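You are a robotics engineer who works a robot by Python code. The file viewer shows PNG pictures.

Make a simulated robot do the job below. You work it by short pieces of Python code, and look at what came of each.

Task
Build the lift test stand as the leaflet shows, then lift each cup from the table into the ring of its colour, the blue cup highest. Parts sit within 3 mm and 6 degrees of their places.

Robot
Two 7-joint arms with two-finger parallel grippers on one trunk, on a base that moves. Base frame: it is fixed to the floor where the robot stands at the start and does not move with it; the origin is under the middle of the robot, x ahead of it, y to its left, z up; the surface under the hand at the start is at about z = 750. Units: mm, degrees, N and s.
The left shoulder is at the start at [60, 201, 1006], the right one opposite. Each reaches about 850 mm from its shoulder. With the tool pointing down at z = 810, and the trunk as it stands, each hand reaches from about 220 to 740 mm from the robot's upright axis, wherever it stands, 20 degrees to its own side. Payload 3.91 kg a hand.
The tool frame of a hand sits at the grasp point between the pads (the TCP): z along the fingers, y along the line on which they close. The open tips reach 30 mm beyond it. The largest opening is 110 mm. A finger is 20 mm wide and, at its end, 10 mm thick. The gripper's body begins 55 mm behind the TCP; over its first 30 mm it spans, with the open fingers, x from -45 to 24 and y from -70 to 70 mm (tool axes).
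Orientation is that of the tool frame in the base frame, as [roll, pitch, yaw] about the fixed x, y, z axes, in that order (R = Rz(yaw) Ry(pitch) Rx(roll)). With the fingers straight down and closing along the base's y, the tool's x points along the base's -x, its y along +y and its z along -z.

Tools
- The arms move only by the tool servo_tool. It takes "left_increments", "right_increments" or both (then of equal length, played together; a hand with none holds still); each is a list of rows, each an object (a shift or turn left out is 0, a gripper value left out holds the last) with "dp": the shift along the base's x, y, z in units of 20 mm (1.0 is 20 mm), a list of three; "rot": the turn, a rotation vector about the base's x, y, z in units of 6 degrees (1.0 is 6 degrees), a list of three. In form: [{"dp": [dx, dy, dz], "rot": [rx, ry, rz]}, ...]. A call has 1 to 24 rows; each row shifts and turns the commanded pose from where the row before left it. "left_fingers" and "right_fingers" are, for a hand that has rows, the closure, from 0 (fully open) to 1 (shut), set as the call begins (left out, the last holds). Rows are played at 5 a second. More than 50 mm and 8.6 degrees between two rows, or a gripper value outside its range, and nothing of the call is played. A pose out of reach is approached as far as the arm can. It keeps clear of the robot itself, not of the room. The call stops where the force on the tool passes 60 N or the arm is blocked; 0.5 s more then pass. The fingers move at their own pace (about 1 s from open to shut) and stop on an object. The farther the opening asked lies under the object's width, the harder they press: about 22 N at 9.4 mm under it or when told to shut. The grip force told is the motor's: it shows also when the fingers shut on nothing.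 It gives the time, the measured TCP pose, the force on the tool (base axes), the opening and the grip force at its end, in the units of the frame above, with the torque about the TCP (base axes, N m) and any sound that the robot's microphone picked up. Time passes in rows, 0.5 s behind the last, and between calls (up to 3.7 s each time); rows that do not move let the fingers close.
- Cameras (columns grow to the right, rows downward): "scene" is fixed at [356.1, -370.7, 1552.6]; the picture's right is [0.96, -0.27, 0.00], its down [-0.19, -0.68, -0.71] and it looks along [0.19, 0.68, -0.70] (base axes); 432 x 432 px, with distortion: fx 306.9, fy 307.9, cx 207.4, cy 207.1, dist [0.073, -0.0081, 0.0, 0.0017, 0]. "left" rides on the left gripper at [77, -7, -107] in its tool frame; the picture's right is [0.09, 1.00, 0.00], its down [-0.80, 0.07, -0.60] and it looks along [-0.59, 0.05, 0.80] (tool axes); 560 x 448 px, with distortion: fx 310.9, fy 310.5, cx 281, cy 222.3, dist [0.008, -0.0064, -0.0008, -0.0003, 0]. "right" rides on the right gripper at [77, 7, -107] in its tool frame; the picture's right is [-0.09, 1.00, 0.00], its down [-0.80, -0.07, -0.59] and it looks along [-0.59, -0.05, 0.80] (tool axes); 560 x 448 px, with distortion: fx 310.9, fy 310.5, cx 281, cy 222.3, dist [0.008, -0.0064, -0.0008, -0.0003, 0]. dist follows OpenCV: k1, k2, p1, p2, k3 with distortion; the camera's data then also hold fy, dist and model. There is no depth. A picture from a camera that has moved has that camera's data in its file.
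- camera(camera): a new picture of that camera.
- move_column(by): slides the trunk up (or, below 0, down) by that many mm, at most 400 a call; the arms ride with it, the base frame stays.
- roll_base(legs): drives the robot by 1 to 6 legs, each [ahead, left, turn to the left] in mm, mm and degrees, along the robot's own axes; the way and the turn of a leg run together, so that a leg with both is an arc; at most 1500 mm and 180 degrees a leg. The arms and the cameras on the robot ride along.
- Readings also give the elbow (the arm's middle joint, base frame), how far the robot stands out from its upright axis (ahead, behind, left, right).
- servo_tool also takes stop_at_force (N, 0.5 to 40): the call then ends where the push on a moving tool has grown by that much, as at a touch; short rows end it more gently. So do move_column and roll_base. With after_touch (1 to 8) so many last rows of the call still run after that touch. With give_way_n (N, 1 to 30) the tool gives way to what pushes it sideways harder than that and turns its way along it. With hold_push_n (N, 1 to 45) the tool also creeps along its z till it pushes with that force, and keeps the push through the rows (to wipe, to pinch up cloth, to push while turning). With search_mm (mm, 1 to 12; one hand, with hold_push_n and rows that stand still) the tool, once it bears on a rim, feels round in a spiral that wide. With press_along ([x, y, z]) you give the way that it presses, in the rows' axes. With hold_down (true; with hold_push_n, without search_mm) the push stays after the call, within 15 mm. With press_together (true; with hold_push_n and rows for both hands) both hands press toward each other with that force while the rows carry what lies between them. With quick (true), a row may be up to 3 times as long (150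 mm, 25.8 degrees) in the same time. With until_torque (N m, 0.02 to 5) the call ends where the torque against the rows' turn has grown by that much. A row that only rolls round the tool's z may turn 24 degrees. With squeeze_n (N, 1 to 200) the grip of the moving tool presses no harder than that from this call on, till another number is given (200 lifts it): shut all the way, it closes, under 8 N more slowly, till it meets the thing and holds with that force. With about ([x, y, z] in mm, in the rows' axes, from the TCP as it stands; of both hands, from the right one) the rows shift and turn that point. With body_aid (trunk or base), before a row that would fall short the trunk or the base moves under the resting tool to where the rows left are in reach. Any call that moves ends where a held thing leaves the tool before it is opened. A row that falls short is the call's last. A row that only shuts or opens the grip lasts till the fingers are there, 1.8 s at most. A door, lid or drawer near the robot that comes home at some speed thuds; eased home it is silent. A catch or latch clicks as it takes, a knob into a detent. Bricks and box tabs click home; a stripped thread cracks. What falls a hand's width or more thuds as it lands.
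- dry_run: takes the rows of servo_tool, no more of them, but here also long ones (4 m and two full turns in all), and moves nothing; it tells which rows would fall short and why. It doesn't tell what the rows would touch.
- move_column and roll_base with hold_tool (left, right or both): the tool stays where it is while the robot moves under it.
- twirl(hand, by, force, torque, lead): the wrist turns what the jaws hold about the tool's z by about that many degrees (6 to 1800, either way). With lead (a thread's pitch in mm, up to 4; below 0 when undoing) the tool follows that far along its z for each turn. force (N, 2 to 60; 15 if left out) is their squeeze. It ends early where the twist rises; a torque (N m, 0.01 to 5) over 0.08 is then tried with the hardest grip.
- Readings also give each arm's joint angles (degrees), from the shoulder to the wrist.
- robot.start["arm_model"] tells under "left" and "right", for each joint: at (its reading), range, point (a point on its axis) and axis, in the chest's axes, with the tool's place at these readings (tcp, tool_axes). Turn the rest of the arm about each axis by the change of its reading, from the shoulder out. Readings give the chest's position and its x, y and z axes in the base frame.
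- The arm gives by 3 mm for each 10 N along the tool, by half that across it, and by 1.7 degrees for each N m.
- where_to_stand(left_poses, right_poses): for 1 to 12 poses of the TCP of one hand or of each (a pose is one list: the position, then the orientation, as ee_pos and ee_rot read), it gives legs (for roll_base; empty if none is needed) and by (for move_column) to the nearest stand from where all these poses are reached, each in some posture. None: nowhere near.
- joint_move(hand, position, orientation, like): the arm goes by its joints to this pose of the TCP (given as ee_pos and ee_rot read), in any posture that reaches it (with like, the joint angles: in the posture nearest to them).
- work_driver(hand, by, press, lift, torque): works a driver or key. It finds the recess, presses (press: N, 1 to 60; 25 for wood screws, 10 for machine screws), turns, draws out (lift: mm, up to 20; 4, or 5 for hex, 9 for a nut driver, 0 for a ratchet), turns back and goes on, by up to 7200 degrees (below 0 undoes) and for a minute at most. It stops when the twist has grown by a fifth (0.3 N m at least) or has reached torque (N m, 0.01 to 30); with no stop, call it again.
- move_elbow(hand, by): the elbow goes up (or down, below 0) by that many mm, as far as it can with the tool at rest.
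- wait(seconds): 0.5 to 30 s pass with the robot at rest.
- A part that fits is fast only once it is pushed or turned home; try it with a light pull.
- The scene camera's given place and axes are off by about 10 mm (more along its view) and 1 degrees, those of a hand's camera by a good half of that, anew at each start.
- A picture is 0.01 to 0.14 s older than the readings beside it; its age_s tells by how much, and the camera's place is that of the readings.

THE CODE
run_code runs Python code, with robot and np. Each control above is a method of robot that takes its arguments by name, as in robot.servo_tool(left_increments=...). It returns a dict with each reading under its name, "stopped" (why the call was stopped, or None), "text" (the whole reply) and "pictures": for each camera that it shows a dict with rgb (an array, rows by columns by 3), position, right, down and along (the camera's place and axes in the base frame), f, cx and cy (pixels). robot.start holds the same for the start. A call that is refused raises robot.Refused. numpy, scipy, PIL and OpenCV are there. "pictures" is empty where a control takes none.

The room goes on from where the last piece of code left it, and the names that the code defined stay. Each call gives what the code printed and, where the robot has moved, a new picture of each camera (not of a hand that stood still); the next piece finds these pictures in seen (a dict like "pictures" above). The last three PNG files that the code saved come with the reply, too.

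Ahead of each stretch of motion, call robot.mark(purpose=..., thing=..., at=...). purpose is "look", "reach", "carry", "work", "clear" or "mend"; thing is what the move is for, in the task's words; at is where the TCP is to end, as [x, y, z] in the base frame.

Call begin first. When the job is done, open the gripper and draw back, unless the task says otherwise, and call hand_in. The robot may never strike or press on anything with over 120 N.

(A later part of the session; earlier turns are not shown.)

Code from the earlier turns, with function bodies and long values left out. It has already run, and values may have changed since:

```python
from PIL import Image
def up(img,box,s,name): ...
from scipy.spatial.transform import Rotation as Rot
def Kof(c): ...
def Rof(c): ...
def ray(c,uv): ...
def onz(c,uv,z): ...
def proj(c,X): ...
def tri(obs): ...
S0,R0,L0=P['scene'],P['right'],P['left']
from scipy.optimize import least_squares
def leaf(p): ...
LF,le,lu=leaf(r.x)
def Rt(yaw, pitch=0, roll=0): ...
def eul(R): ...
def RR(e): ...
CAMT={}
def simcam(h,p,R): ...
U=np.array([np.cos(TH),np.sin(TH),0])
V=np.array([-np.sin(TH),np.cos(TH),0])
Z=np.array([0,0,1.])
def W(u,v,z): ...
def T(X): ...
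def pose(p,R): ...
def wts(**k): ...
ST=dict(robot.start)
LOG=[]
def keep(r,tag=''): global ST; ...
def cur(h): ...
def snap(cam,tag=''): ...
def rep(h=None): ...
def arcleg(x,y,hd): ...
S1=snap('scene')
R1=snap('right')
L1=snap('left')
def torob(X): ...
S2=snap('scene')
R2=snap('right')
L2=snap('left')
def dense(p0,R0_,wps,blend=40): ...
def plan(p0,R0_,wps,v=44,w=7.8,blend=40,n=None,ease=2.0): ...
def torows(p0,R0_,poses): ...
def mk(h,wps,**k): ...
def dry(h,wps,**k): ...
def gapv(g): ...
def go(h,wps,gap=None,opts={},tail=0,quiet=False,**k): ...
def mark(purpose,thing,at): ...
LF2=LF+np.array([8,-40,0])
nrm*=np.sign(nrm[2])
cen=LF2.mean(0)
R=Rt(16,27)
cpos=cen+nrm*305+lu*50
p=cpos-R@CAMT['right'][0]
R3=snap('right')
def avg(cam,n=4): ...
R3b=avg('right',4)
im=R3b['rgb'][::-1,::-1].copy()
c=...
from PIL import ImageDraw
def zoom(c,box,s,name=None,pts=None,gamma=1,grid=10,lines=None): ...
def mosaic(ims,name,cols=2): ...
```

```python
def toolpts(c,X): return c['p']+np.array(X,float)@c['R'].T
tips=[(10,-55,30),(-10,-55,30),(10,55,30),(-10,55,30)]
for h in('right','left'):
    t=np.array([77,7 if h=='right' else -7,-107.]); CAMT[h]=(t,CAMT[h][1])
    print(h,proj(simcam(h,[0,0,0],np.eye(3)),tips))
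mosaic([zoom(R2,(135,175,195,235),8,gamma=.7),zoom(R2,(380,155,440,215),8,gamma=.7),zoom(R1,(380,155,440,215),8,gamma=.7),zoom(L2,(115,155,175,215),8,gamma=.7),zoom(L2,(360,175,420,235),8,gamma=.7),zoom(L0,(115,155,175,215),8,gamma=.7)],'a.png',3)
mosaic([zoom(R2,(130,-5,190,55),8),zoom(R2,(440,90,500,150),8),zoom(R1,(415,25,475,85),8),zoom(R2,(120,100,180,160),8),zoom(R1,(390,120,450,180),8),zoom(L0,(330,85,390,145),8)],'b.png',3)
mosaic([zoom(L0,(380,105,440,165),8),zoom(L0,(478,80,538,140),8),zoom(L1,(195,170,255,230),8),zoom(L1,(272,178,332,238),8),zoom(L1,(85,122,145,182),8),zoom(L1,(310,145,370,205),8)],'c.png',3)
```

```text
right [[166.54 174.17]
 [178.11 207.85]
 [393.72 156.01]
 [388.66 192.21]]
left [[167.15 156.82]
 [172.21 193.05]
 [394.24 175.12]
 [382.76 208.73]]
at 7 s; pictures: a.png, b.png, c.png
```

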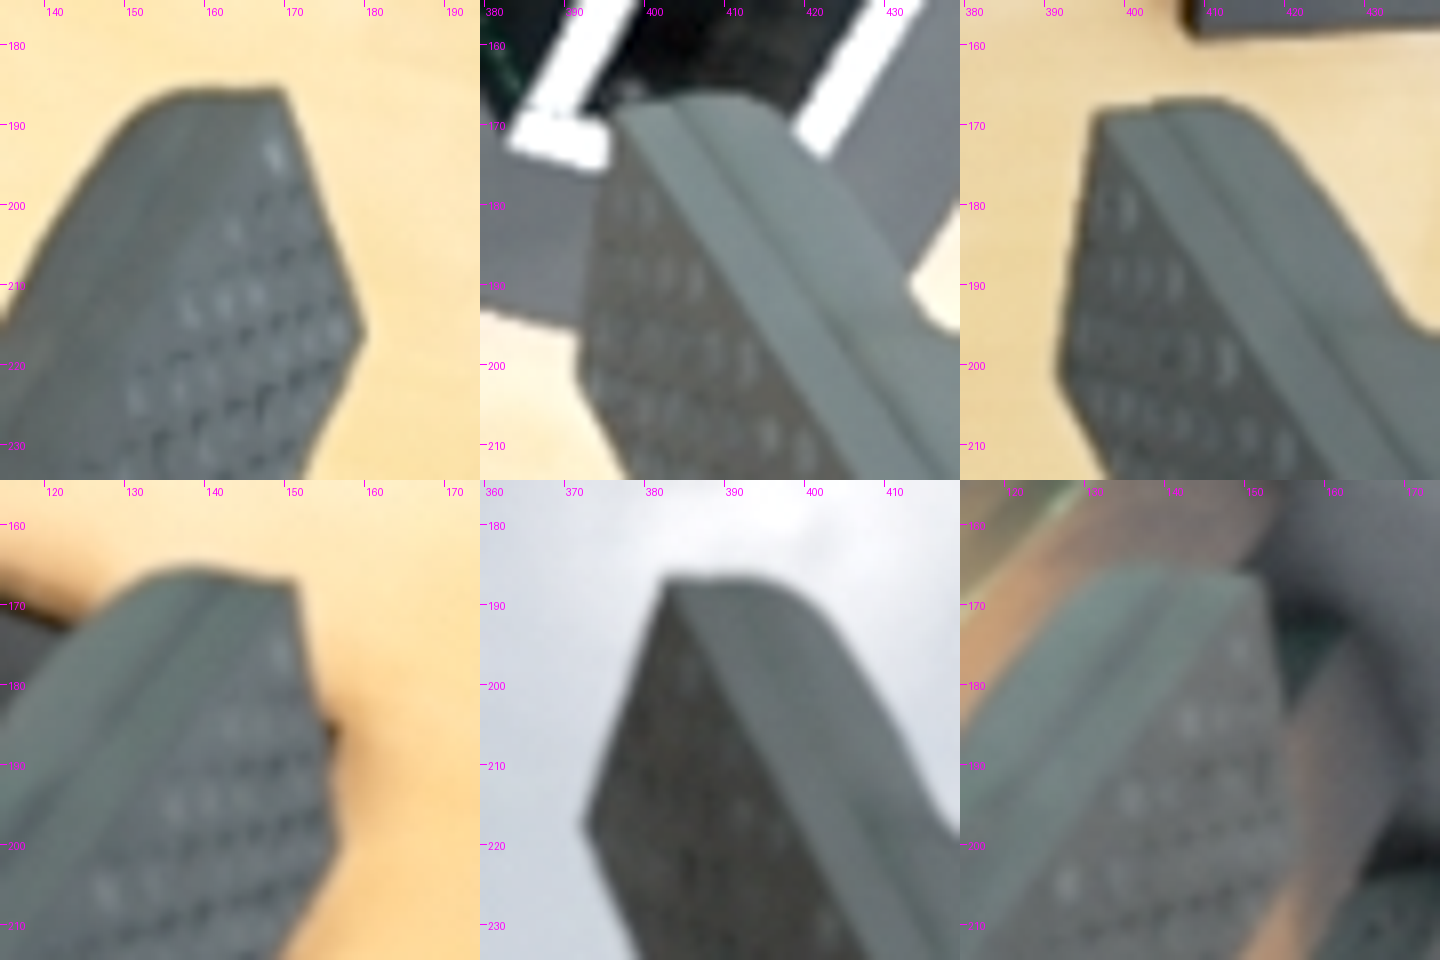

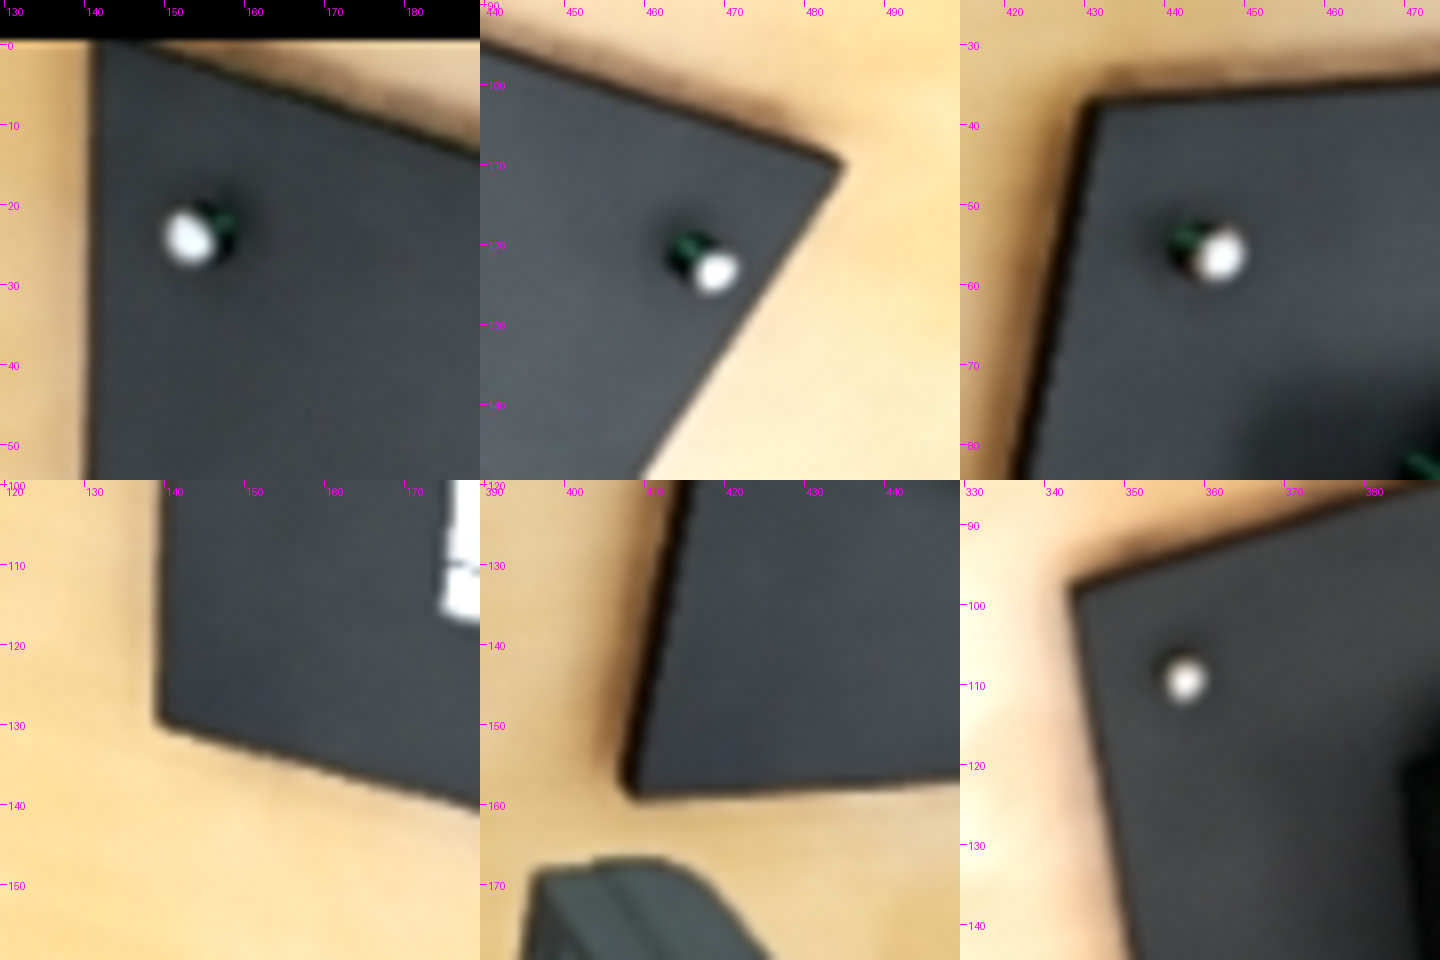

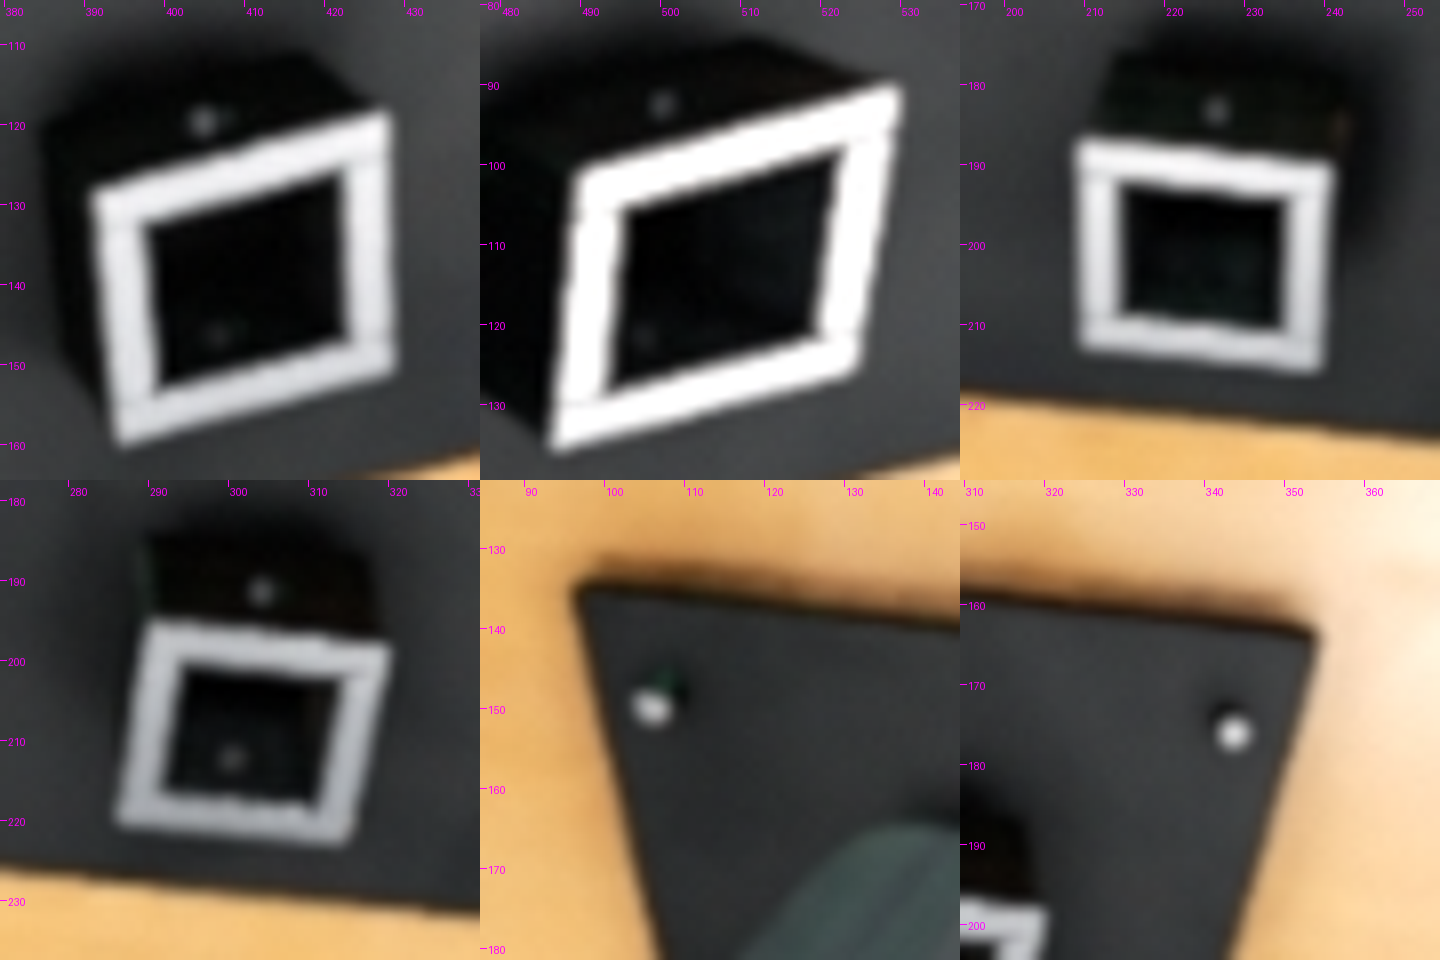

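```python
PAR={};PRI={}
def par(n,v,sig=None):
    PAR[n]=np.atleast_1d(np.array(v,float)).copy()
    if sig is not None: PRI[n]=(PAR[n].copy(),np.ones(len(PAR[n]))*sig)
for h in('left','right'): par('he_'+h,[0]*6,np.array([4,4,4,.5,.5,.5]))
par('he_scene',[0]*6,np.array([10,10,20,1,1,1]))
PICS={}
def addpic(n,c):
    c['name']=n; PICS[n]=c
    if c['cam']!='scene':
        # camera place: mean of the two readings of it
        t,M=CAMT[c['cam']]; c['pos0']=(c['position']+c['p']+c['R']@t)/2
        c['R0']=Rot.from_matrix([Rof(c),c['R']@M]).mean().as_matrix()
        par('n_'+n,[0]*6,np.array([.8,.8,.4,.08,.08,.08]))
    else: c['pos0']=np.array(c['position']);c['R0']=Rof(c)
def cam(c,Pm=None):
    Pm=Pm or PAR; d=Pm['he_'+c['cam']]; 
    if 'pos0' not in c:
        if c['cam']=='scene': c['pos0']=np.array(c['position']);c['R0']=Rof(c)
        else:
            t,M=CAMT[c['cam']]; c['pos0']=(c['position']+c['p']+c['R']@t)/2; c['R0']=Rot.from_matrix([Rof(c),c['R']@M]).mean().as_matrix()
    Rc=c['R0'];pc=c['pos0']
    k='n_'+c.get('name','')
    if k in Pm: n=Pm[k]; pc=pc+n[:3]; Rc=Rot.from_rotvec(np.radians(n[3:])).as_matrix()@Rc
    o={a:c[a] for a in('f','fy','cx','cy','dist','rgb')}
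    if c['cam']!='scene':
        t,M=CAMT[c['cam']]; o['R']=Rc@M.T; o['p']=pc-o['R']@t
    o['position']=pc+Rc@d[:3]; o['right'],o['down'],o['along']=(Rc@Rot.from_rotvec(np.radians(d[3:])).as_matrix()).T
    return o
OBS=[]
def ob(pic,fn,uv,sig=.4,nrm=None,tag=''): OBS.append(dict(pic=pic,fn=fn,uv=np.array(uv,float).reshape(-1,2),sig=sig,nrm=nrm,tag=tag))
def zz(pts,x0,y0,s,ox=0,oy=0): return (np.array(pts,float).reshape(-1,2)-[ox,oy])/s+[x0-.5,y0-.5]
def solve(keys=None,obs=None,verbose=True):
    obs=OBS if obs is None else obs
    keys=list(PAR) if keys is None else keys; ix=np.cumsum([0]+[len(PAR[k]) for k in keys])
    def unp(x):
        Pm=dict(PAR); Pm.update({k:x[a:b] for k,a,b in zip(keys,ix,ix[1:])}); return Pm
    def res(x,det=False):
        Pm=unp(x); C={}; out=[]
        for o in obs:
            n=o['pic']
            if n not in C: C[n]=cam(PICS[n],Pm)
            e=proj(C[n],o['fn'](Pm,C[n]))-o['uv']
            if o['nrm'] is not None: e=(e*o['nrm']).sum(1)
            out.append(e.ravel()/o['sig'])
        if det: return out
        return np.concatenate(out+[(Pm[k]-PRI[k][0])/PRI[k][1] for k in keys if k in PRI])
    r=least_squares(res,np.concatenate([PAR[k] for k in keys]),loss='soft_l1',f_scale=2,x_scale='jac')
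    PAR.update({k:v.copy() for k,v in unp(r.x).items()})
    try: sd=np.sqrt(np.diag(np.linalg.pinv(r.jac.T@r.jac)))
    except: sd=r.x*0
    if verbose:
        for k,a,b in zip(keys,ix,ix[1:]):
            if verbose==2 or not k.startswith('n_'): print(k,PAR[k],'+-',sd[a:b])
        print('rms',[(o['pic'],o['tag'],round(float(np.sqrt(np.mean(e**2))*o['sig']),1)) for o,e in zip(obs,res(r.x,True)) if np.sqrt(np.mean(e**2))>1.5])
def loc(uvy,X):
    X=np.array(X,float).reshape(-1,3); a=np.radians(uvy[2]); c_,s_=np.cos(a),np.sin(a)
    u=uvy[0]+c_*X[:,0]-s_*X[:,1]; v=uvy[1]+s_*X[:,0]+c_*X[:,1]
    return np.outer(u,U)+np.outer(v,V)+np.outer(X[:,2],Z)
SQ=np.array([(-1,-1),(-1,1),(1,1),(1,-1)])
par('plate',[550,534,0]); par('sock',[116,22,15.5,800]) # pitch, outer half, inner half, top z
par('stud',[-48,168,768]); par('pl',[65,183,758]); par('tip',[9,25],np.array([2,5])); par('trayz',[754],3)
par('pT',[492,64,0]);par('pM',[546,63,0]);par('pS',[601,61,0]);par('post',[15,900,852,814])
par('b1',[650,56,815]);par('b2',[690,74,815]);par('holez',[778])
def sockf(i,inner,idx): return lambda P_,c: loc(P_['plate'],[(SQ[k,0]*P_['sock'][1+inner],SQ[k,1]*P_['sock'][1+inner]+i*P_['sock'][0],P_['sock'][3]) for k in idx])
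def studf(i): return lambda P_,c: loc(P_['plate'],[(P_['stud'][0],i*P_['stud'][1],P_['stud'][2])])
def plf(k): return lambda P_,c: loc(P_['plate'],[(SQ[k,0]*P_['pl'][0],SQ[k,1]*P_['pl'][1],P_['pl'][2])])
def postf(n,idx,top=True): return lambda P_,c: loc(P_['p'+n],[(SQ[k,0]*P_['post'][0],SQ[k,1]*P_['post'][0],P_['post'][1+'TMS'.index(n)] if top else P_['trayz'][0]) for k in idx])
def ptf(n): return lambda P_,c: [W(*P_[n])]
def tipf(gap=110): return lambda P_,c: toolpts(c,[(a*P_['tip'][0],b*gap/2,P_['tip'][1]) for a,b in((1,-1),(-1,-1),(1,1),(-1,1))])
for n,c in dict(R0=R0,R1=R1,R2=R2,L0=L0,L1=L1,S0=S0,S1=S1,S2=S2).items(): addpic(n,c)
A4=[0,1,2,3]
ob('R2',sockf(-1,0,A4),zz([(112,124),(491,233),(434,589),(81,491)],165,55,8));ob('R2',sockf(-1,1,A4),zz([(166,204),(423,279),(386,519),(146,452)],165,55,8))
ob('R2',sockf(0,0,A4),zz([(778,162),(1114,262),(991,577),(678,492)],275,85,8,600));ob('R2',sockf(0,1,A4),zz([(813,234),(1037,301),(962,515),(751,457)],275,85,8,600))
ob('R2',sockf(1,0,[0,1,3]),zz([(243,812),(541,904),(89,1106)],372,115,8,0,640));ob('R2',sockf(1,1,[0,1]),zz([(264,878),(466,938)],372,115,8,0,640))
ob('R1',sockf(-1,0,A4),zz([(781,800),(1164,775),(1024,1141),(673,1159)],465,70,8,600,640));ob('R1',sockf(-1,1,A4),zz([(822,860),(1079,842),(987,1092),(749,1103)],465,70,8,600,640))
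ob('R2',studf(-1),zz([(190,238)],130,-5,8));ob('R2',studf(1),zz([(715,273)],440,90,8,480));ob('R1',studf(-1),zz([(1221,256)],415,25,8,960))
ob('R2',plf(1),zz([(847,162)],440,90,8,480));ob('R1',plf(0),zz([(1096,103)],415,25,8,960),.8);ob('R2',plf(3),zz([(156,726)],120,100,8,0,480));ob('R1',plf(3),zz([(634,803)],390,120,8,480,480),.8)
ob('L0',studf(-1),zz([(1186,681)],330,85,8,960,480));ob('L0',plf(0),zz([(1068,592)],330,85,8,960,480),.8)
ob('L0',sockf(-1,0,A4),zz([(89,191),(390,110),(396,372),(119,448)],380,105,8),.6);ob('L0',sockf(-1,1,A4),zz([(144,225),(340,167),(347,340),(160,391)],380,105,8),.6)
ob('L0',sockf(0,0,A4),zz([(577,172),(904,83),(858,373),(549,454)],478,80,8,480),.6);ob('L0',sockf(0,1,A4),zz([(626,210),(843,146),(817,337),(607,392)],478,80,8,480),.6)
ob('L1',sockf(0,0,A4),zz([(1075,138),(1334,164),(1321,371),(1080,349)],195,170,8,960),.6);ob('L1',sockf(1,0,A4),zz([(147,620),(393,645),(347,847),(114,826)],272,178,8,0,480),.6)
ob('L1',studf(-1),zz([(652,708)],85,122,8,480,480));ob('L1',studf(1),zz([(1234,733)],310,145,8,960,480))
ob('R1',postf('T',A4),zz([(66,202),(389,202),(513,546),(213,549)],20,15,7));ob('R1',postf('T',[1],0),zz([(908,77)],20,15,7),.7)
ob('R1',postf('M',A4),zz([(510,686),(759,685),(829,917),(594,919)],20,15,7));ob('R1',postf('M',[1],0),zz([(1002,495)],20,15,7),.7)
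ob('R1',postf('S',A4),zz([(780,981),(979,977),(1023,1153),(834,1152)],20,15,7));ob('R1',postf('S',[1],0),zz([(1078,846)],20,15,7),.7)
ob('R0',postf('M',[0,3]),zz([(399,632),(398,808)],460,20,6));ob('R0',postf('S',[0,3,2]),zz([(254,838),(258,975),(438,915)],460,20,6))
ob('R0',postf('T',[0,3,1],0),zz([(52,143),(62,315),(238,62)],460,20,6),.8);ob('R0',postf('M',[0,3],0),zz([(79,463),(89,603)],460,20,6),.8);ob('R0',postf('S',[0,3],0),zz([(104,725),(108,845)],460,20,6),.8)
ob('R0',ptf('b1'),zz([(341,1097)],460,20,6));ob('R0',ptf('b2'),zz([(451,1230)],460,20,6));ob('R1',ptf('b2'),zz([(743,946)],0,0,4))
ob('L0',ptf('b1'),zz([(724,661)],0,90,4),.6);ob('L0',ptf('b2'),zz([(812,729)],0,90,4),.6)
ob('L0',postf('T',[0,1]),zz([(315,402),(412,377)],0,90,4),.8);ob('L0',postf('S',[1,2,3]),zz([(682,526),(720,590),(645,598)],0,90,4),.8)
ob('R2',tipf(),[(170.0,185.3),(180.3,216.2),(396.2,167.9),(391.3,201.5)],.4,tag='tip')
ob('L0',tipf(),[(151.6,166.7),(157.2,200.5),(382.2,186.2),(372.0,217.3)],.5,tag='tip')
solve(verbose=2)
```

```text
he_left [ 5.57 -2.27 -0.3   0.21  0.34 -0.21] +- [0.45 1.29 1.65 0.16 0.14 0.08]
he_right [-0.98 -2.14 -2.9   0.31 -0.1  -0.2 ] +- [0.35 1.27 1.65 0.14 0.11 0.07]
he_scene [-0.  0.  0. -0.  0. -0.] +- [10. 10. 20.  1.  1.  1.]
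plate [548.25 542.51   1.39] +- [0.9  0.79 0.1 ]
sock [115.14  22.22  14.96 796.65] +- [0.39 0.1  0.09 2.36]
stud [-48.14 170.12 769.25] +- [0.26 0.56 2.43]
pl [ 64.72 184.92 759.72] +- [0.36 0.67 2.48]
tip [ 9.37 26.57] +- [0.09 2.05]
trayz [754.6] +- [2.11]
pT [483.66  65.54  -1.47] +- [0.68 0.82 0.34]
pM [538.48  64.28  -1.41] +- [0.77 0.7  0.41]
pS [593.52  63.05  -1.6 ] +- [0.95 0.76 0.44]
post [ 14.78 888.65 848.47 808.83] +- [0.08 2.11 2.03 2.08]
b1 [645.63  61.74 806.84] +- [1.38 0.94 2.28]
b2 [690.21  80.77 807.14] +- [1.36 0.87 2.21]
holez [902.61] +- [0.]
n_R0 [-0.46 -0.09 -0.07 -0.02  0.03  0.  ] +- [0.69 0.77 0.39 0.08 0.07 0.08]
n_R1 [ 0.31 -0.14  0.04  0.01 -0.03 -0.02] +- [0.56 0.65 0.34 0.07 0.07 0.07]
n_R2 [-0.04 -0.25  0.02 -0.02 -0.    0.04] +- [0.61 0.65 0.36 0.07 0.07 0.07]
n_L0 [ 0.52  0.53  0.08  0.02 -0.05 -0.  ] +- [0.63 0.67 0.36 0.07 0.08 0.07]
n_L1 [-0.33 -0.03 -0.08 -0.01  0.04 -0.  ] +- [0.72 0.7  0.38 0.07 0.07 0.07]
rms []
at 7 s; pictures: none, as the robot has not moved
```

```python
del PAR['holez']
from scipy.ndimage import map_coordinates, gaussian_filter
EST={}
def meas(h):
    return cur(h)
c_=cam(R3); EST['right']=(c_['p'],c_['R']); c_=cam(L2); EST['left']=(c_['p'],c_['R'])
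def applyrows(pR,rows):
    p,R=pR
    for r in rows:
        p=p+20*np.array(r.get('dp',[0,0,0])); R=Rot.from_rotvec(np.radians(6*np.array(r.get('rot',[0,0,0])))).as_matrix()@R
    return p,R
def fuse(h,k=0.25):
    p,R=EST[h]; q,Q=cur(h); rv=Rot.from_matrix(Q@R.T).as_rotvec()
    EST[h]=(p+k*(q-p),Rot.from_rotvec(k*rv).as_matrix()@R)
def mk(h,wps,**k):
    p,R=EST[h]; return torows(p,R,plan(p,R,wps,**k))
def extra(r):
    e=[l for l in r['text'].split('\n') if not any(l.startswith(x) for x in('time_s','left_','right_','trunk','robot x','stands','chest')) and 'joints allow' not in l]
    if e: print(e)
def rep(h=None):
    for a in ([h] if h else ['left','right']):
        p,R=cur(a); print('t',ST['time_s'],a,'T',T(p),'meas-est',T(p-EST[a][0]),T(np.degrees(Rot.from_matrix(R@EST[a][1].T).as_rotvec())),'F(uvz)',T(ST[a+'_force']),'M',T(ST[a+'_moment']),'gap',ST[a+'_finger_gap'],'grip',ST[a+'_grasp_force'],'q',ST[a+'_joint angles'])
def play(rowsd,gaps={},opts={},k=0.25):
    n=max(len(r) for r in rowsd.values()); rowsd={h:r+[{'dp':[0,0,0]}]*(n-len(r)) for h,r in rowsd.items()}
    for i in range(0,n,24):
        a={h+'_increments':r[i:i+24] for h,r in rowsd.items()}; a.update(opts)
        for h,g in gaps.items():
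            if g is not None: a[h+'_fingers']=gapv(g)
        r=keep(robot.servo_tool(**a))
        for h in rowsd: EST[h]=applyrows(EST[h],rowsd[h][i:i+24])
        extra(r)
        if r['stopped']: print('STOP',r['stopped']); break
    for h in rowsd:
        rep(h)
        if r['stopped'] or 'hold_push_n' in opts or 'give_way_n' in opts or np.linalg.norm(cur(h)[0]-EST[h][0])>6: EST[h]=cur(h)
        else: fuse(h,k)
    return r
def go(h,wps,gap=None,opts={},tail=0,**k):
    return play({h:mk(h,wps,**k)+[{'dp':[0,0,0]}]*tail},{h:gap},opts)
def grip(h,gap,opts={}): return play({h:[{'dp':[0,0,0]}]},{h:gap},opts,k=0.1)
def TY(y,pitch=0,roll=0): return Rt(20.7+y,pitch,roll)
def edges(pic,fn,closed=True,per=8,rng=2.5,sig=.5,tag='',skip=(),pol=0,thr=6,add=True,seg=None,mask=None):
    """fn gives a polygon; sample points along it and find the picture's edge there"""
    c=PICS[pic]; C=cam(c); X=np.array(fn(PAR,C)); n=len(X)
    segs=seg or [(i,(i+1)%n) for i in range(n if closed else n-1) if i not in skip]
    ts=(np.arange(per)+1)/(per+1) if per>1 else np.array([0.]); 
    ia=np.repeat([s[0] for s in segs],len(ts)); ib=np.repeat([s[1] for s in segs],len(ts)); t=np.tile(ts,len(segs))[:,None]
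    uv=proj(C,X[ia]*(1-t)+X[ib]*t); tg=proj(C,X[ib])-proj(C,X[ia])
    if per==1: tg=proj(C,X[ib])-proj(C,X[(ia-1)%n])
    nr=np.c_[-tg[:,1],tg[:,0]]; nr/=np.linalg.norm(nr,axis=1,keepdims=True)
    img=c['rgb'].astype(float); s=np.arange(-rng-1,rng+1.01,.25); keepi=[];out=[]
    for i in range(len(uv)):
        if not(3<uv[i,0]<img.shape[1]-4 and 3<uv[i,1]<img.shape[0]-4) or (mask and not mask(uv[i])): continue
        pr=np.mean([[map_coordinates(img[:,:,ch],(uv[i]+np.outer(s,nr[i])+o*np.array([nr[i,1],-nr[i,0]]))[:,::-1].T,order=1) for ch in range(3)] for o in(-1,0,1)],0)
        g3=gaussian_filter(pr,(0,2.5),order=(0,1),mode='nearest')*4
        g=np.linalg.norm(g3,axis=0)/1.73 if pol==0 else pol*g3.mean(0)
        j=4+np.argmax(g[4:-4])
        if g[j]<thr or g[j-1]>g[j] or g[j+1]>g[j]: continue
        d=.5*(g[j-1]-g[j+1])/(g[j-1]-2*g[j]+g[j+1]-1e-9)
        keepi.append(i); out.append(uv[i]+nr[i]*(s[j]+.25*d))
    k=np.array(keepi,int)
    def f2(P_,c_): Y=np.array(fn(P_,c_)); return Y[ia[k]]*(1-t[k])+Y[ib[k]]*t[k]
    o=dict(pic=pic,fn=f2,uv=np.array(out).reshape(-1,2),sig=sig*max(1,np.sqrt(len(k)/12)),nrm=nr[k],tag=tag)
    if add and len(k): OBS.append(o)
    return o
def show(pic,fns,box=None,s=None,name='a.png',gamma=1,pts=None,margin=25):
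    c=PICS[pic] if isinstance(pic,str) else pic; C=cam(c); L=[proj(C,f(PAR,C) if callable(f) else f) for f in fns]
    if box is None: a=np.vstack(L); box=(*(a.min(0)-margin),*(a.max(0)+margin))
    s=s or min(10,900/max(box[2]-box[0],box[3]-box[1]))
    return zoom(c,box,s,name,lines=[np.vstack([l,l[:1]]) for l in L if len(l)>1],pts=[l[0] for l in L if len(l)==1]+(list(pts) if pts is not None else []),gamma=gamma)
u,v,y=PAR['pT']; tgt=W(u,v,965)
mark('reach','tall post',W(u,v,875))
go('right',[(tgt,TY(y))],gap=60)
addpic('R4',snap('right'))
show('R4',[postf(n,A4) for n in 'TMS']+[tipf(60)],box=(170,20,400,280))
```

```text
t 10.1 right T [484.91  64.24 965.2 ] meas-est [ 1.25 -1.3   0.2 ] [-0.   -0.2   0.17] F(uvz) [-0.64 -0.29 -0.6 ] M [ 0.    0.   -0.01] gap 59.5 grip 0.0 q [-5.9, -16.6, -27.9, 125.8, -29.5, 64.1, 13.8]
at 10 s; pictures: scene, right, a.png
```

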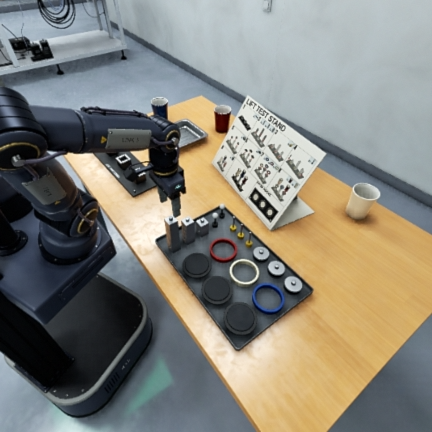

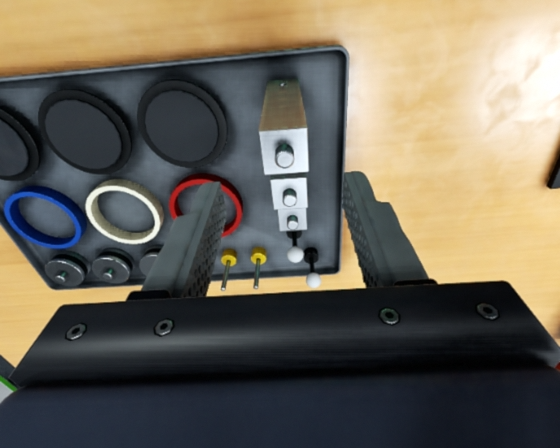

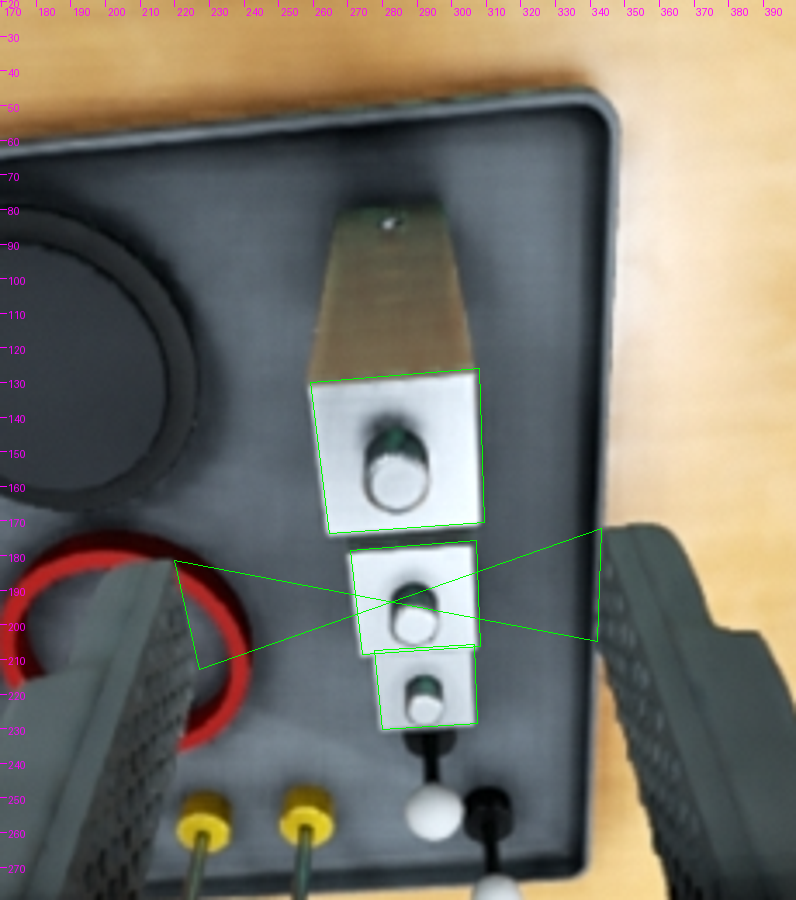

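```python
for n in 'TMS': edges('R4',postf(n,A4),skip=[2] if n=='M' else [0] if n=='S' else [],tag=n)
ob('R4',ptf('b1'),zz([(433,811)],170,20,900/260))
solve()
C=cam(PICS['R4']); print('hand',T(C['p']),'est',T(EST['right'][0]))
EST['right']=((C['p']*2+EST['right'][0])/3,EST['right'][1])
u,v,y=PAR['pT']; zt=PAR['post'][1]
mark('reach','tall post',W(u,v,zt-12))
go('right',[(W(u,v,zt-12),TY(y))],gap=60,v=35)
grip('right',0)
addpic('R5',snap('right'))
```

```text
he_left [ 5.55 -2.19 -0.46  0.19  0.35 -0.21] +- [0.44 1.28 1.65 0.16 0.14 0.08]
he_right [-1.03 -2.1  -3.08  0.28 -0.09 -0.21] +- [0.33 1.26 1.64 0.13 0.1  0.07]
he_scene [-0. -0. -0.  0.  0.  0.] +- [10. 10. 20.  1.  1.  1.]
plate [548.51 542.58   1.41] +- [0.86 0.78 0.1 ]
sock [115.21  22.24  14.97 796.68] +- [0.37 0.1  0.09 2.33]
stud [-48.16 170.22 769.25] +- [0.26 0.54 2.4 ]
pl [ 64.76 185.02 759.76] +- [0.35 0.64 2.45]
tip [ 9.37 26.36] +- [0.09 2.04]
trayz [754.36] +- [2.1]
pT [483.97  65.34  -1.48] +- [0.59 0.55 0.31]
pM [538.9   64.04  -1.45] +- [0.7  0.57 0.38]
pS [594.01  62.82  -1.59] +- [0.88 0.63 0.42]
post [ 14.74 888.64 848.41 808.74] +- [0.07 2.02 2.02 2.07]
b1 [645.61  61.36 806.85] +- [1.27 0.74 2.22]
b2 [690.76  80.58 807.07] +- [1.31 0.75 2.19]
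rms []
hand [483.79  64.19 965.45] est [483.97  65.22 965.05]
t 11.5 right T [485.91  64.62 877.  ] meas-est [ 1.94 -0.73  0.36] [-0.   -0.2   0.18] F(uvz) [-0.42 -0.27  0.5 ] M [-0.02  0.02 -0.01] gap 59.5 grip 0.0 q [-2.4, -1.8, -37.2, 133.3, -28.0, 39.5, 8.9]
t 12.7 right T [485.87  64.52 877.2 ] meas-est [ 1.42 -0.64  0.47] [-0.   -0.15  0.03] F(uvz) [-0.51  1.48  1.6 ] M [ 0.08 -0.02 -0.01] gap 30.0 grip 22.0 q [-2.4, -1.8, -37.3, 133.2, -27.8, 39.6, 8.7]
at 13 s; pictures: scene, right
```

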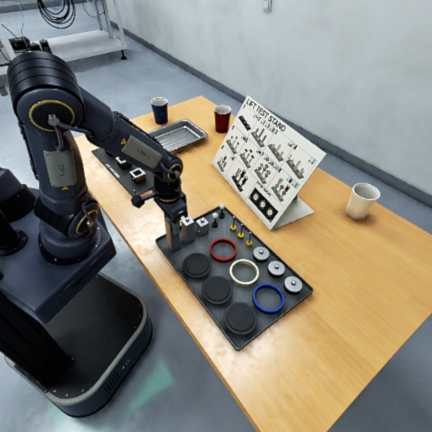

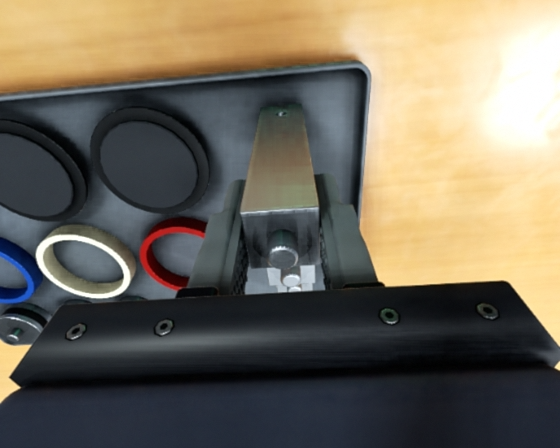

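```python
def sockc(i): return T(loc(PAR['plate'],[(0,i*PAR['sock'][0],PAR['sock'][3])]))[0]
p0=T(EST['right'][0]); dz=p0[2]-PAR['trayz'][0]; s=sockc(0); y=PAR['plate'][2]
mark('carry','tall post',W(s[0],s[1],760+dz))
go('right',[(W(p0[0],p0[1],p0[2]+85),TY(-1.5)),(W(s[0],s[1]-30,p0[2]+85),TY(y)),(W(s[0],s[1],s[2]+dz+12),TY(y))],blend=[45,25])
addpic('R6',snap('right'))
def heldpost(key,L):
    def f(P_,c):
        x,y_,zb,rx,ry=P_[key]; Rm=Rot.from_euler('xy',[rx,ry],degrees=True).as_matrix()
        return toolpts(c,np.array([(15,-15,0),(15,15,0),(15,15,-L),(15,-15,-L)])@Rm.T+[x,y_,zb])
    return f
par('hT',[0,0,dz,0,0],np.array([2,2,1,.5,.5]))
show('R6',[heldpost('hT',134.3),sockf(0,0,A4),sockf(0,1,A4)],gamma=.7)
show('R5',[heldpost('hT',134.3)],name='b.png',gamma=.7)
```

```text
t 16.8 right T [548.18 543.73 930.8 ] meas-est [-0.32  1.15 -0.3 ] [ 0.1   0.1  -0.11] F(uvz) [-0.69  0.15 -2.2 ] M [-0.04 -0.01  0.  ] gap 30.0 grip 22.2 q [-34.8, 48.8, -1.7, 77.7, -16.7, 65.7, 62.9]
at 17 s; pictures: scene, right, a.png, b.png
```

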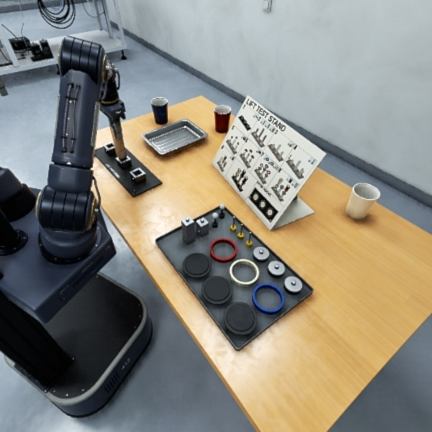

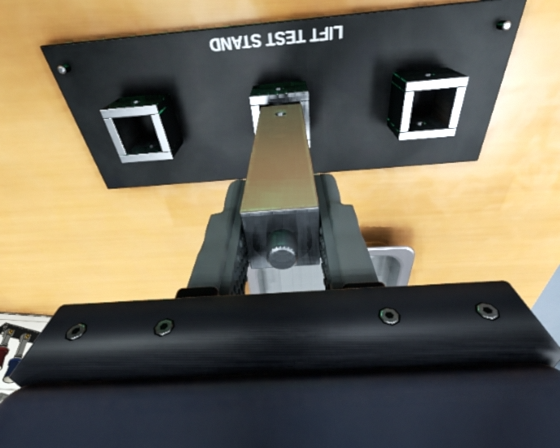

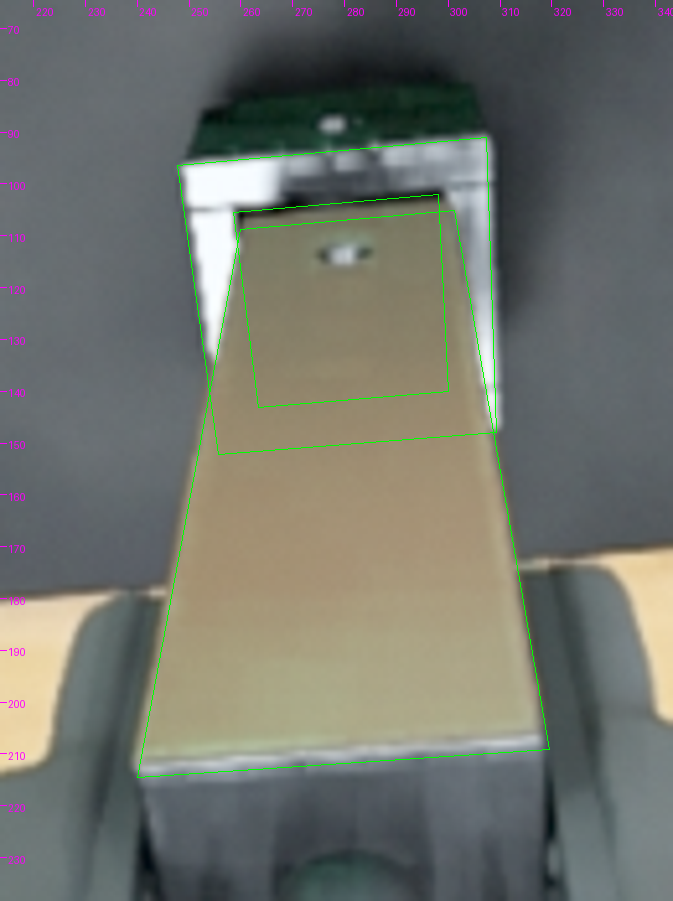

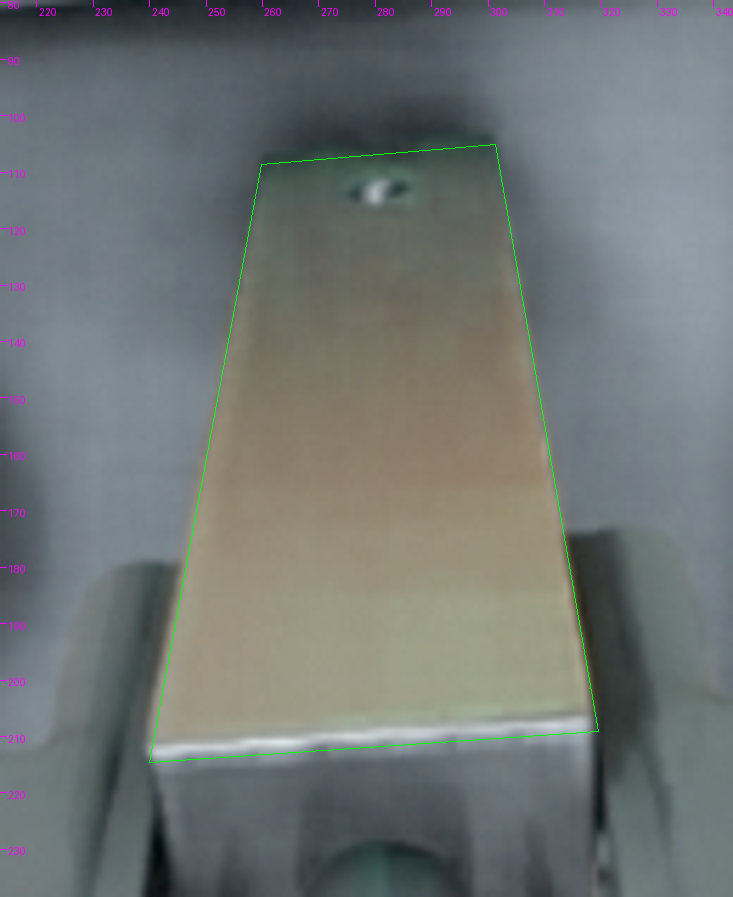

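```python
for i in(-1,1):
    edges('R6',sockf(i,0,A4),tag='so');edges('R6',sockf(i,1,A4),tag='si')
edges('R6',sockf(0,0,A4),skip=[1,2,3],tag='so')
for i in(-1,1):
    q=proj(cam(PICS['R6']),studf(i)(PAR,None))[0]; print(q)
solve()
par('hT',[1,0,dz,0,0],np.array([2,2,1,.5,.5]))
o=[edges('R6',heldpost('hT',134.3),rng=2.5,add=False,skip=[2])]
o.append(dict(pic='R6',fn=lambda P_,c:heldpost('hT',134.3)(P_,c)[2:],uv=zz([(545,738),(134,766)],217,65,5.19),sig=.7,nrm=None,tag='top'))
solve(['hT'],o)
C=cam(PICS['R6'])
def offs(C,key,i):
    x,y_,zb,rx,ry=PAR[key]; b=T(toolpts(C,[(x,y_,zb)]))[0]; print('bottom',b,'socket',sockc(i),'move',sockc(i)-b); return sockc(i)-b
d=offs(C,'hT',0); print('tool axes',T(C['R'].T),'hand',T(C['p']),'est',T(EST['right'][0]))
show('R6',[heldpost('hT',134.3)]+[sockf(i,j,A4) for i in(-1,0,1) for j in(0,1)]+[studf(1),studf(-1)],gamma=.7,s=3.2)
```

```text
[60.53 69.66]
[504.74  26.06]
he_left [ 5.46 -2.13 -0.57  0.19  0.38 -0.21] +- [0.42 1.27 1.64 0.15 0.13 0.08]
he_right [-1.05 -2.07 -3.15  0.27 -0.08 -0.22] +- [0.3  1.26 1.64 0.12 0.09 0.06]
he_scene [-0. -0. -0.  0.  0.  0.] +- [10. 10. 20.  1.  1.  1.]
plate [548.44 542.81   1.42] +- [0.7  0.6  0.08]
sock [115.25  22.15  15.16 796.85] +- [0.32 0.08 0.07 2.24]
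stud [-48.16 170.25 769.38] +- [0.24 0.46 2.31]
pl [ 64.79 185.05 759.91] +- [0.34 0.56 2.35]
tip [ 9.37 26.26] +- [0.09 2.03]
trayz [754.25] +- [2.09]
pT [484.01  65.41  -1.46] +- [0.57 0.54 0.31]
pM [538.98  64.12  -1.44] +- [0.68 0.55 0.38]
pS [594.13  62.92  -1.58] +- [0.85 0.6  0.42]
post [ 14.75 888.61 848.36 808.66] +- [0.07 2.02 2.02 2.06]
b1 [645.76  61.47 806.78] +- [1.24 0.72 2.22]
b2 [690.94  80.71 807.  ] +- [1.27 0.71 2.19]
hT [  0.     0.   122.42   0.     0.  ] +- [2.  2.  1.  0.5 0.5]
rms []
hT [  1.45   0.22 122.56  -0.05   0.2 ] +- [0.25 0.26 0.68 0.16 0.15]
rms [('R6', 'top', 1.5)]
bottom [546.28 544.06 808.66] socket [548.44 542.81 796.85] move [  2.15  -1.25 -11.81]
tool axes [[-1.   -0.02  0.  ]
 [-0.02  1.    0.  ]
 [-0.    0.   -1.  ]] hand [548.   543.82 931.22] est [548.43 542.87 931.02]
at 17 s; pictures: a.png
```

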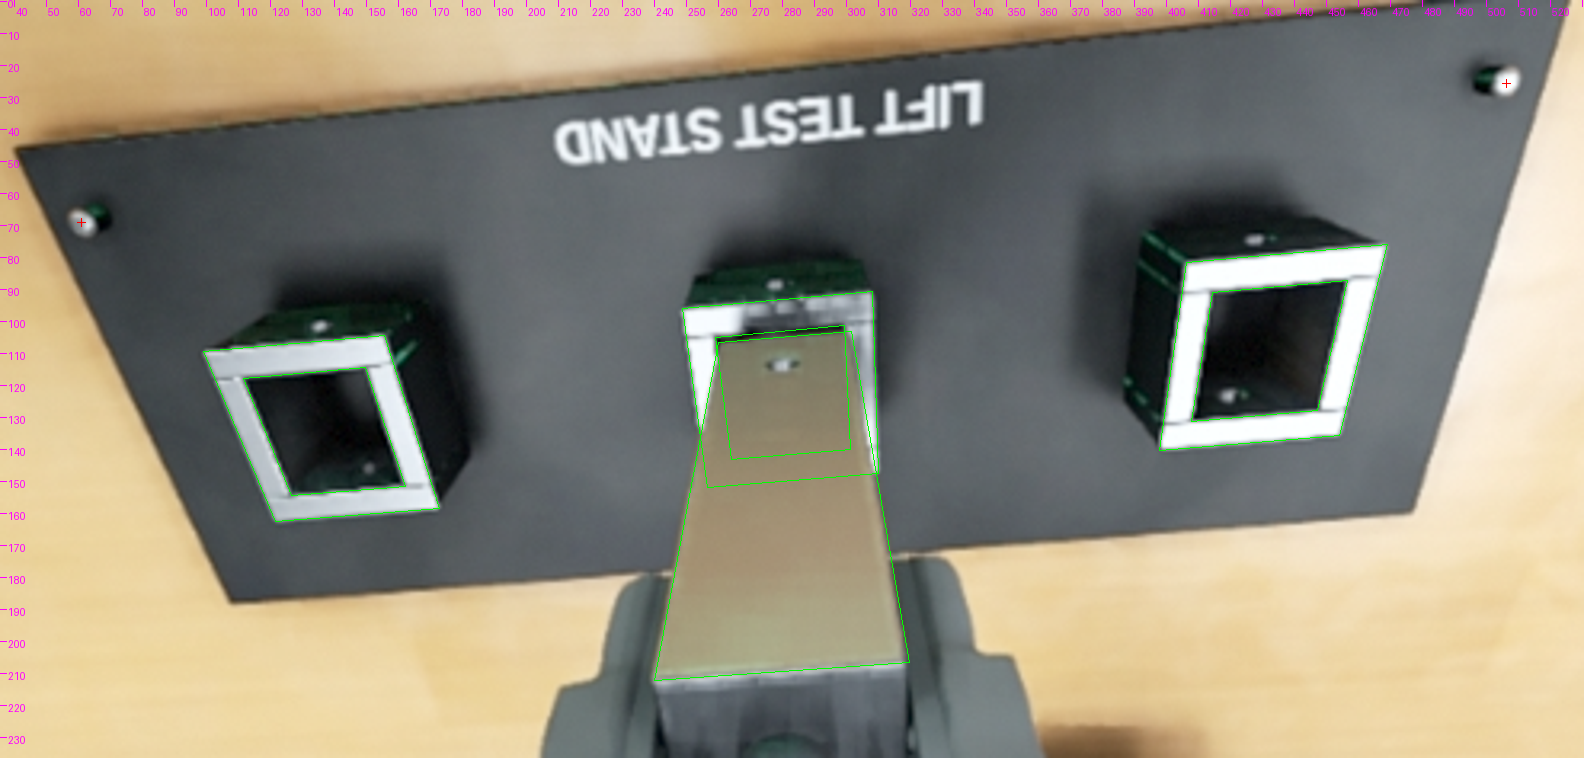

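```python
def rel(h,steps,gap=None,opts={},tail=0,k=0.25):
    return play({h:[{'dp':(W(*s[:3])/20).tolist(),**({'rot':(W(*s[3:])/6).tolist()} if len(s)>3 else {})} for s in steps]+[{'dp':[0,0,0]}]*tail},{h:gap},opts,k)
EST['right']=(C['p'],EST['right'][1])
mark('carry','tall post',W(550.1,542.6,881))
rel('right',[(d[0],d[1],-3),(0,0,-4),(0,0,-4),(0,0,-3)]+[(0,0,-5)]*6+[(0,0,-3)]*4,opts={'stop_at_force':6})
```

```text
["stopped in row 14 (right hand): the force on the tool changed by as much as was asked; the commanded pose now lies on the row's line, as far along as the tool got"]
STOP stopped in row 14 (right hand): the force on the tool changed by as much as was asked; the commanded pose now lies on the row's line, as far along as the tool got
t 20.1 right T [549.41 541.88 884.1 ] meas-est [-0.75 -0.69  8.88] [ 0.07  0.08 -0.08] F(uvz) [ 0.46  0.36 -3.2 ] M [-0.02 -0.02 -0.05] gap 30.0 grip 22.3 q [-33.6, 52.5, -2.5, 80.3, -17.3, 59.1, 63.1]
at 20 s; pictures: scene, right
```

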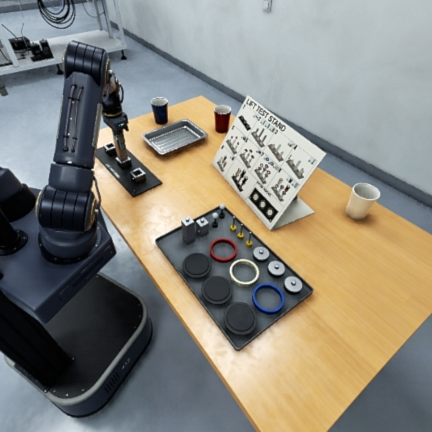

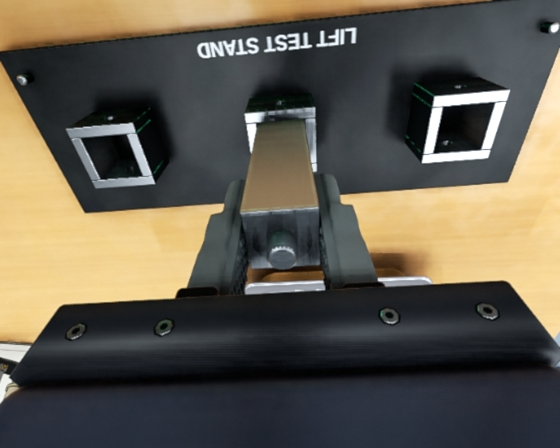

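```python
p0=T(EST['right'][0]); y0=PAR['plate'][2]
mark('clear','tall post',W(p0[0],p0[1],955))
rel('right',[(0,0,-1.5),(0,0,0),(0,0,0)],gap=60)
u,v,y=PAR['pM']; zt=PAR['post'][2]
mark('reach','medium post',W(u,v,zt-12))
go('right',[(W(p0[0],p0[1],975),TY(y0)),(W(u,v,930),TY(y)),(W(u-.7,v,zt-12),TY(y))],gap=60,blend=[35,45])
grip('right',0)
addpic('R7',snap('right'))
p0=T(EST['right'][0]); dz=p0[2]-PAR['trayz'][0]; s=sockc(-1); y=PAR['plate'][2]
if abs(ST['right_finger_gap']-30)<1.5:
    mark('carry','medium post',W(s[0],s[1],760+dz))
    go('right',[(W(p0[0],p0[1],p0[2]+85),TY(-1.5)),(W(s[0],s[1]-30,p0[2]+80),TY(y)),(W(s[0]+1,s[1]-.5,s[2]+dz+12),TY(y))],blend=[45,25])
    addpic('R8',snap('right'))
    par('hM',[0.5,0,dz,0,0],np.array([2,2,1,.5,.5]))
    show('R8',[heldpost('hM',94.2),sockf(-1,0,A4),sockf(-1,1,A4)],gamma=.7)
```

```text
t 20.8 right T [549.71 542.41 883.4 ] meas-est [0.31 0.53 0.8 ] [-0.1 -0.   0. ] F(uvz) [-0.81 -0.44 -0.5 ] M [-0.04  0.03  0.01] gap 60.0 grip 0.1 q [-33.5, 52.7, -2.6, 80.4, -17.4, 58.9, 63.1]
t 25.4 right T [537.85  63.16 836.5 ] meas-est [-0.43 -0.96  0.14] [-0.1  -0.2   0.04] F(uvz) [-0.19  0.07  0.3 ] M [-0.03  0.   -0.01] gap 60.0 grip 0.0 q [9.4, 14.3, -29.3, 125.3, -17.6, 30.8, 0.7]
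t 26.3 right T [537.94  63.98 837.5 ] meas-est [-0.23  0.1   1.1 ] [-0.08 -0.05  0.03] F(uvz) [-0.72 -0.48  0.8 ] M [-0.04 -0.02  0.04] gap 29.7 grip 22.2 q [9.2, 14.4, -29.2, 125.1, -17.7, 31.1, 1.0]
t 29.8 right T [553.36 428.99 890.4 ] meas-est [ 1.08  1.9  -0.71] [-0.1  -0.1  -0.02] F(uvz) [-0.14  0.48 -1.4 ] M [ 0.    0.   -0.02] gap 29.7 grip 22.0 q [-28.5, 37.9, -6.8, 100.2, -18.5, 51.4, 56.3]
at 30 s; pictures: scene, right, a.png
```

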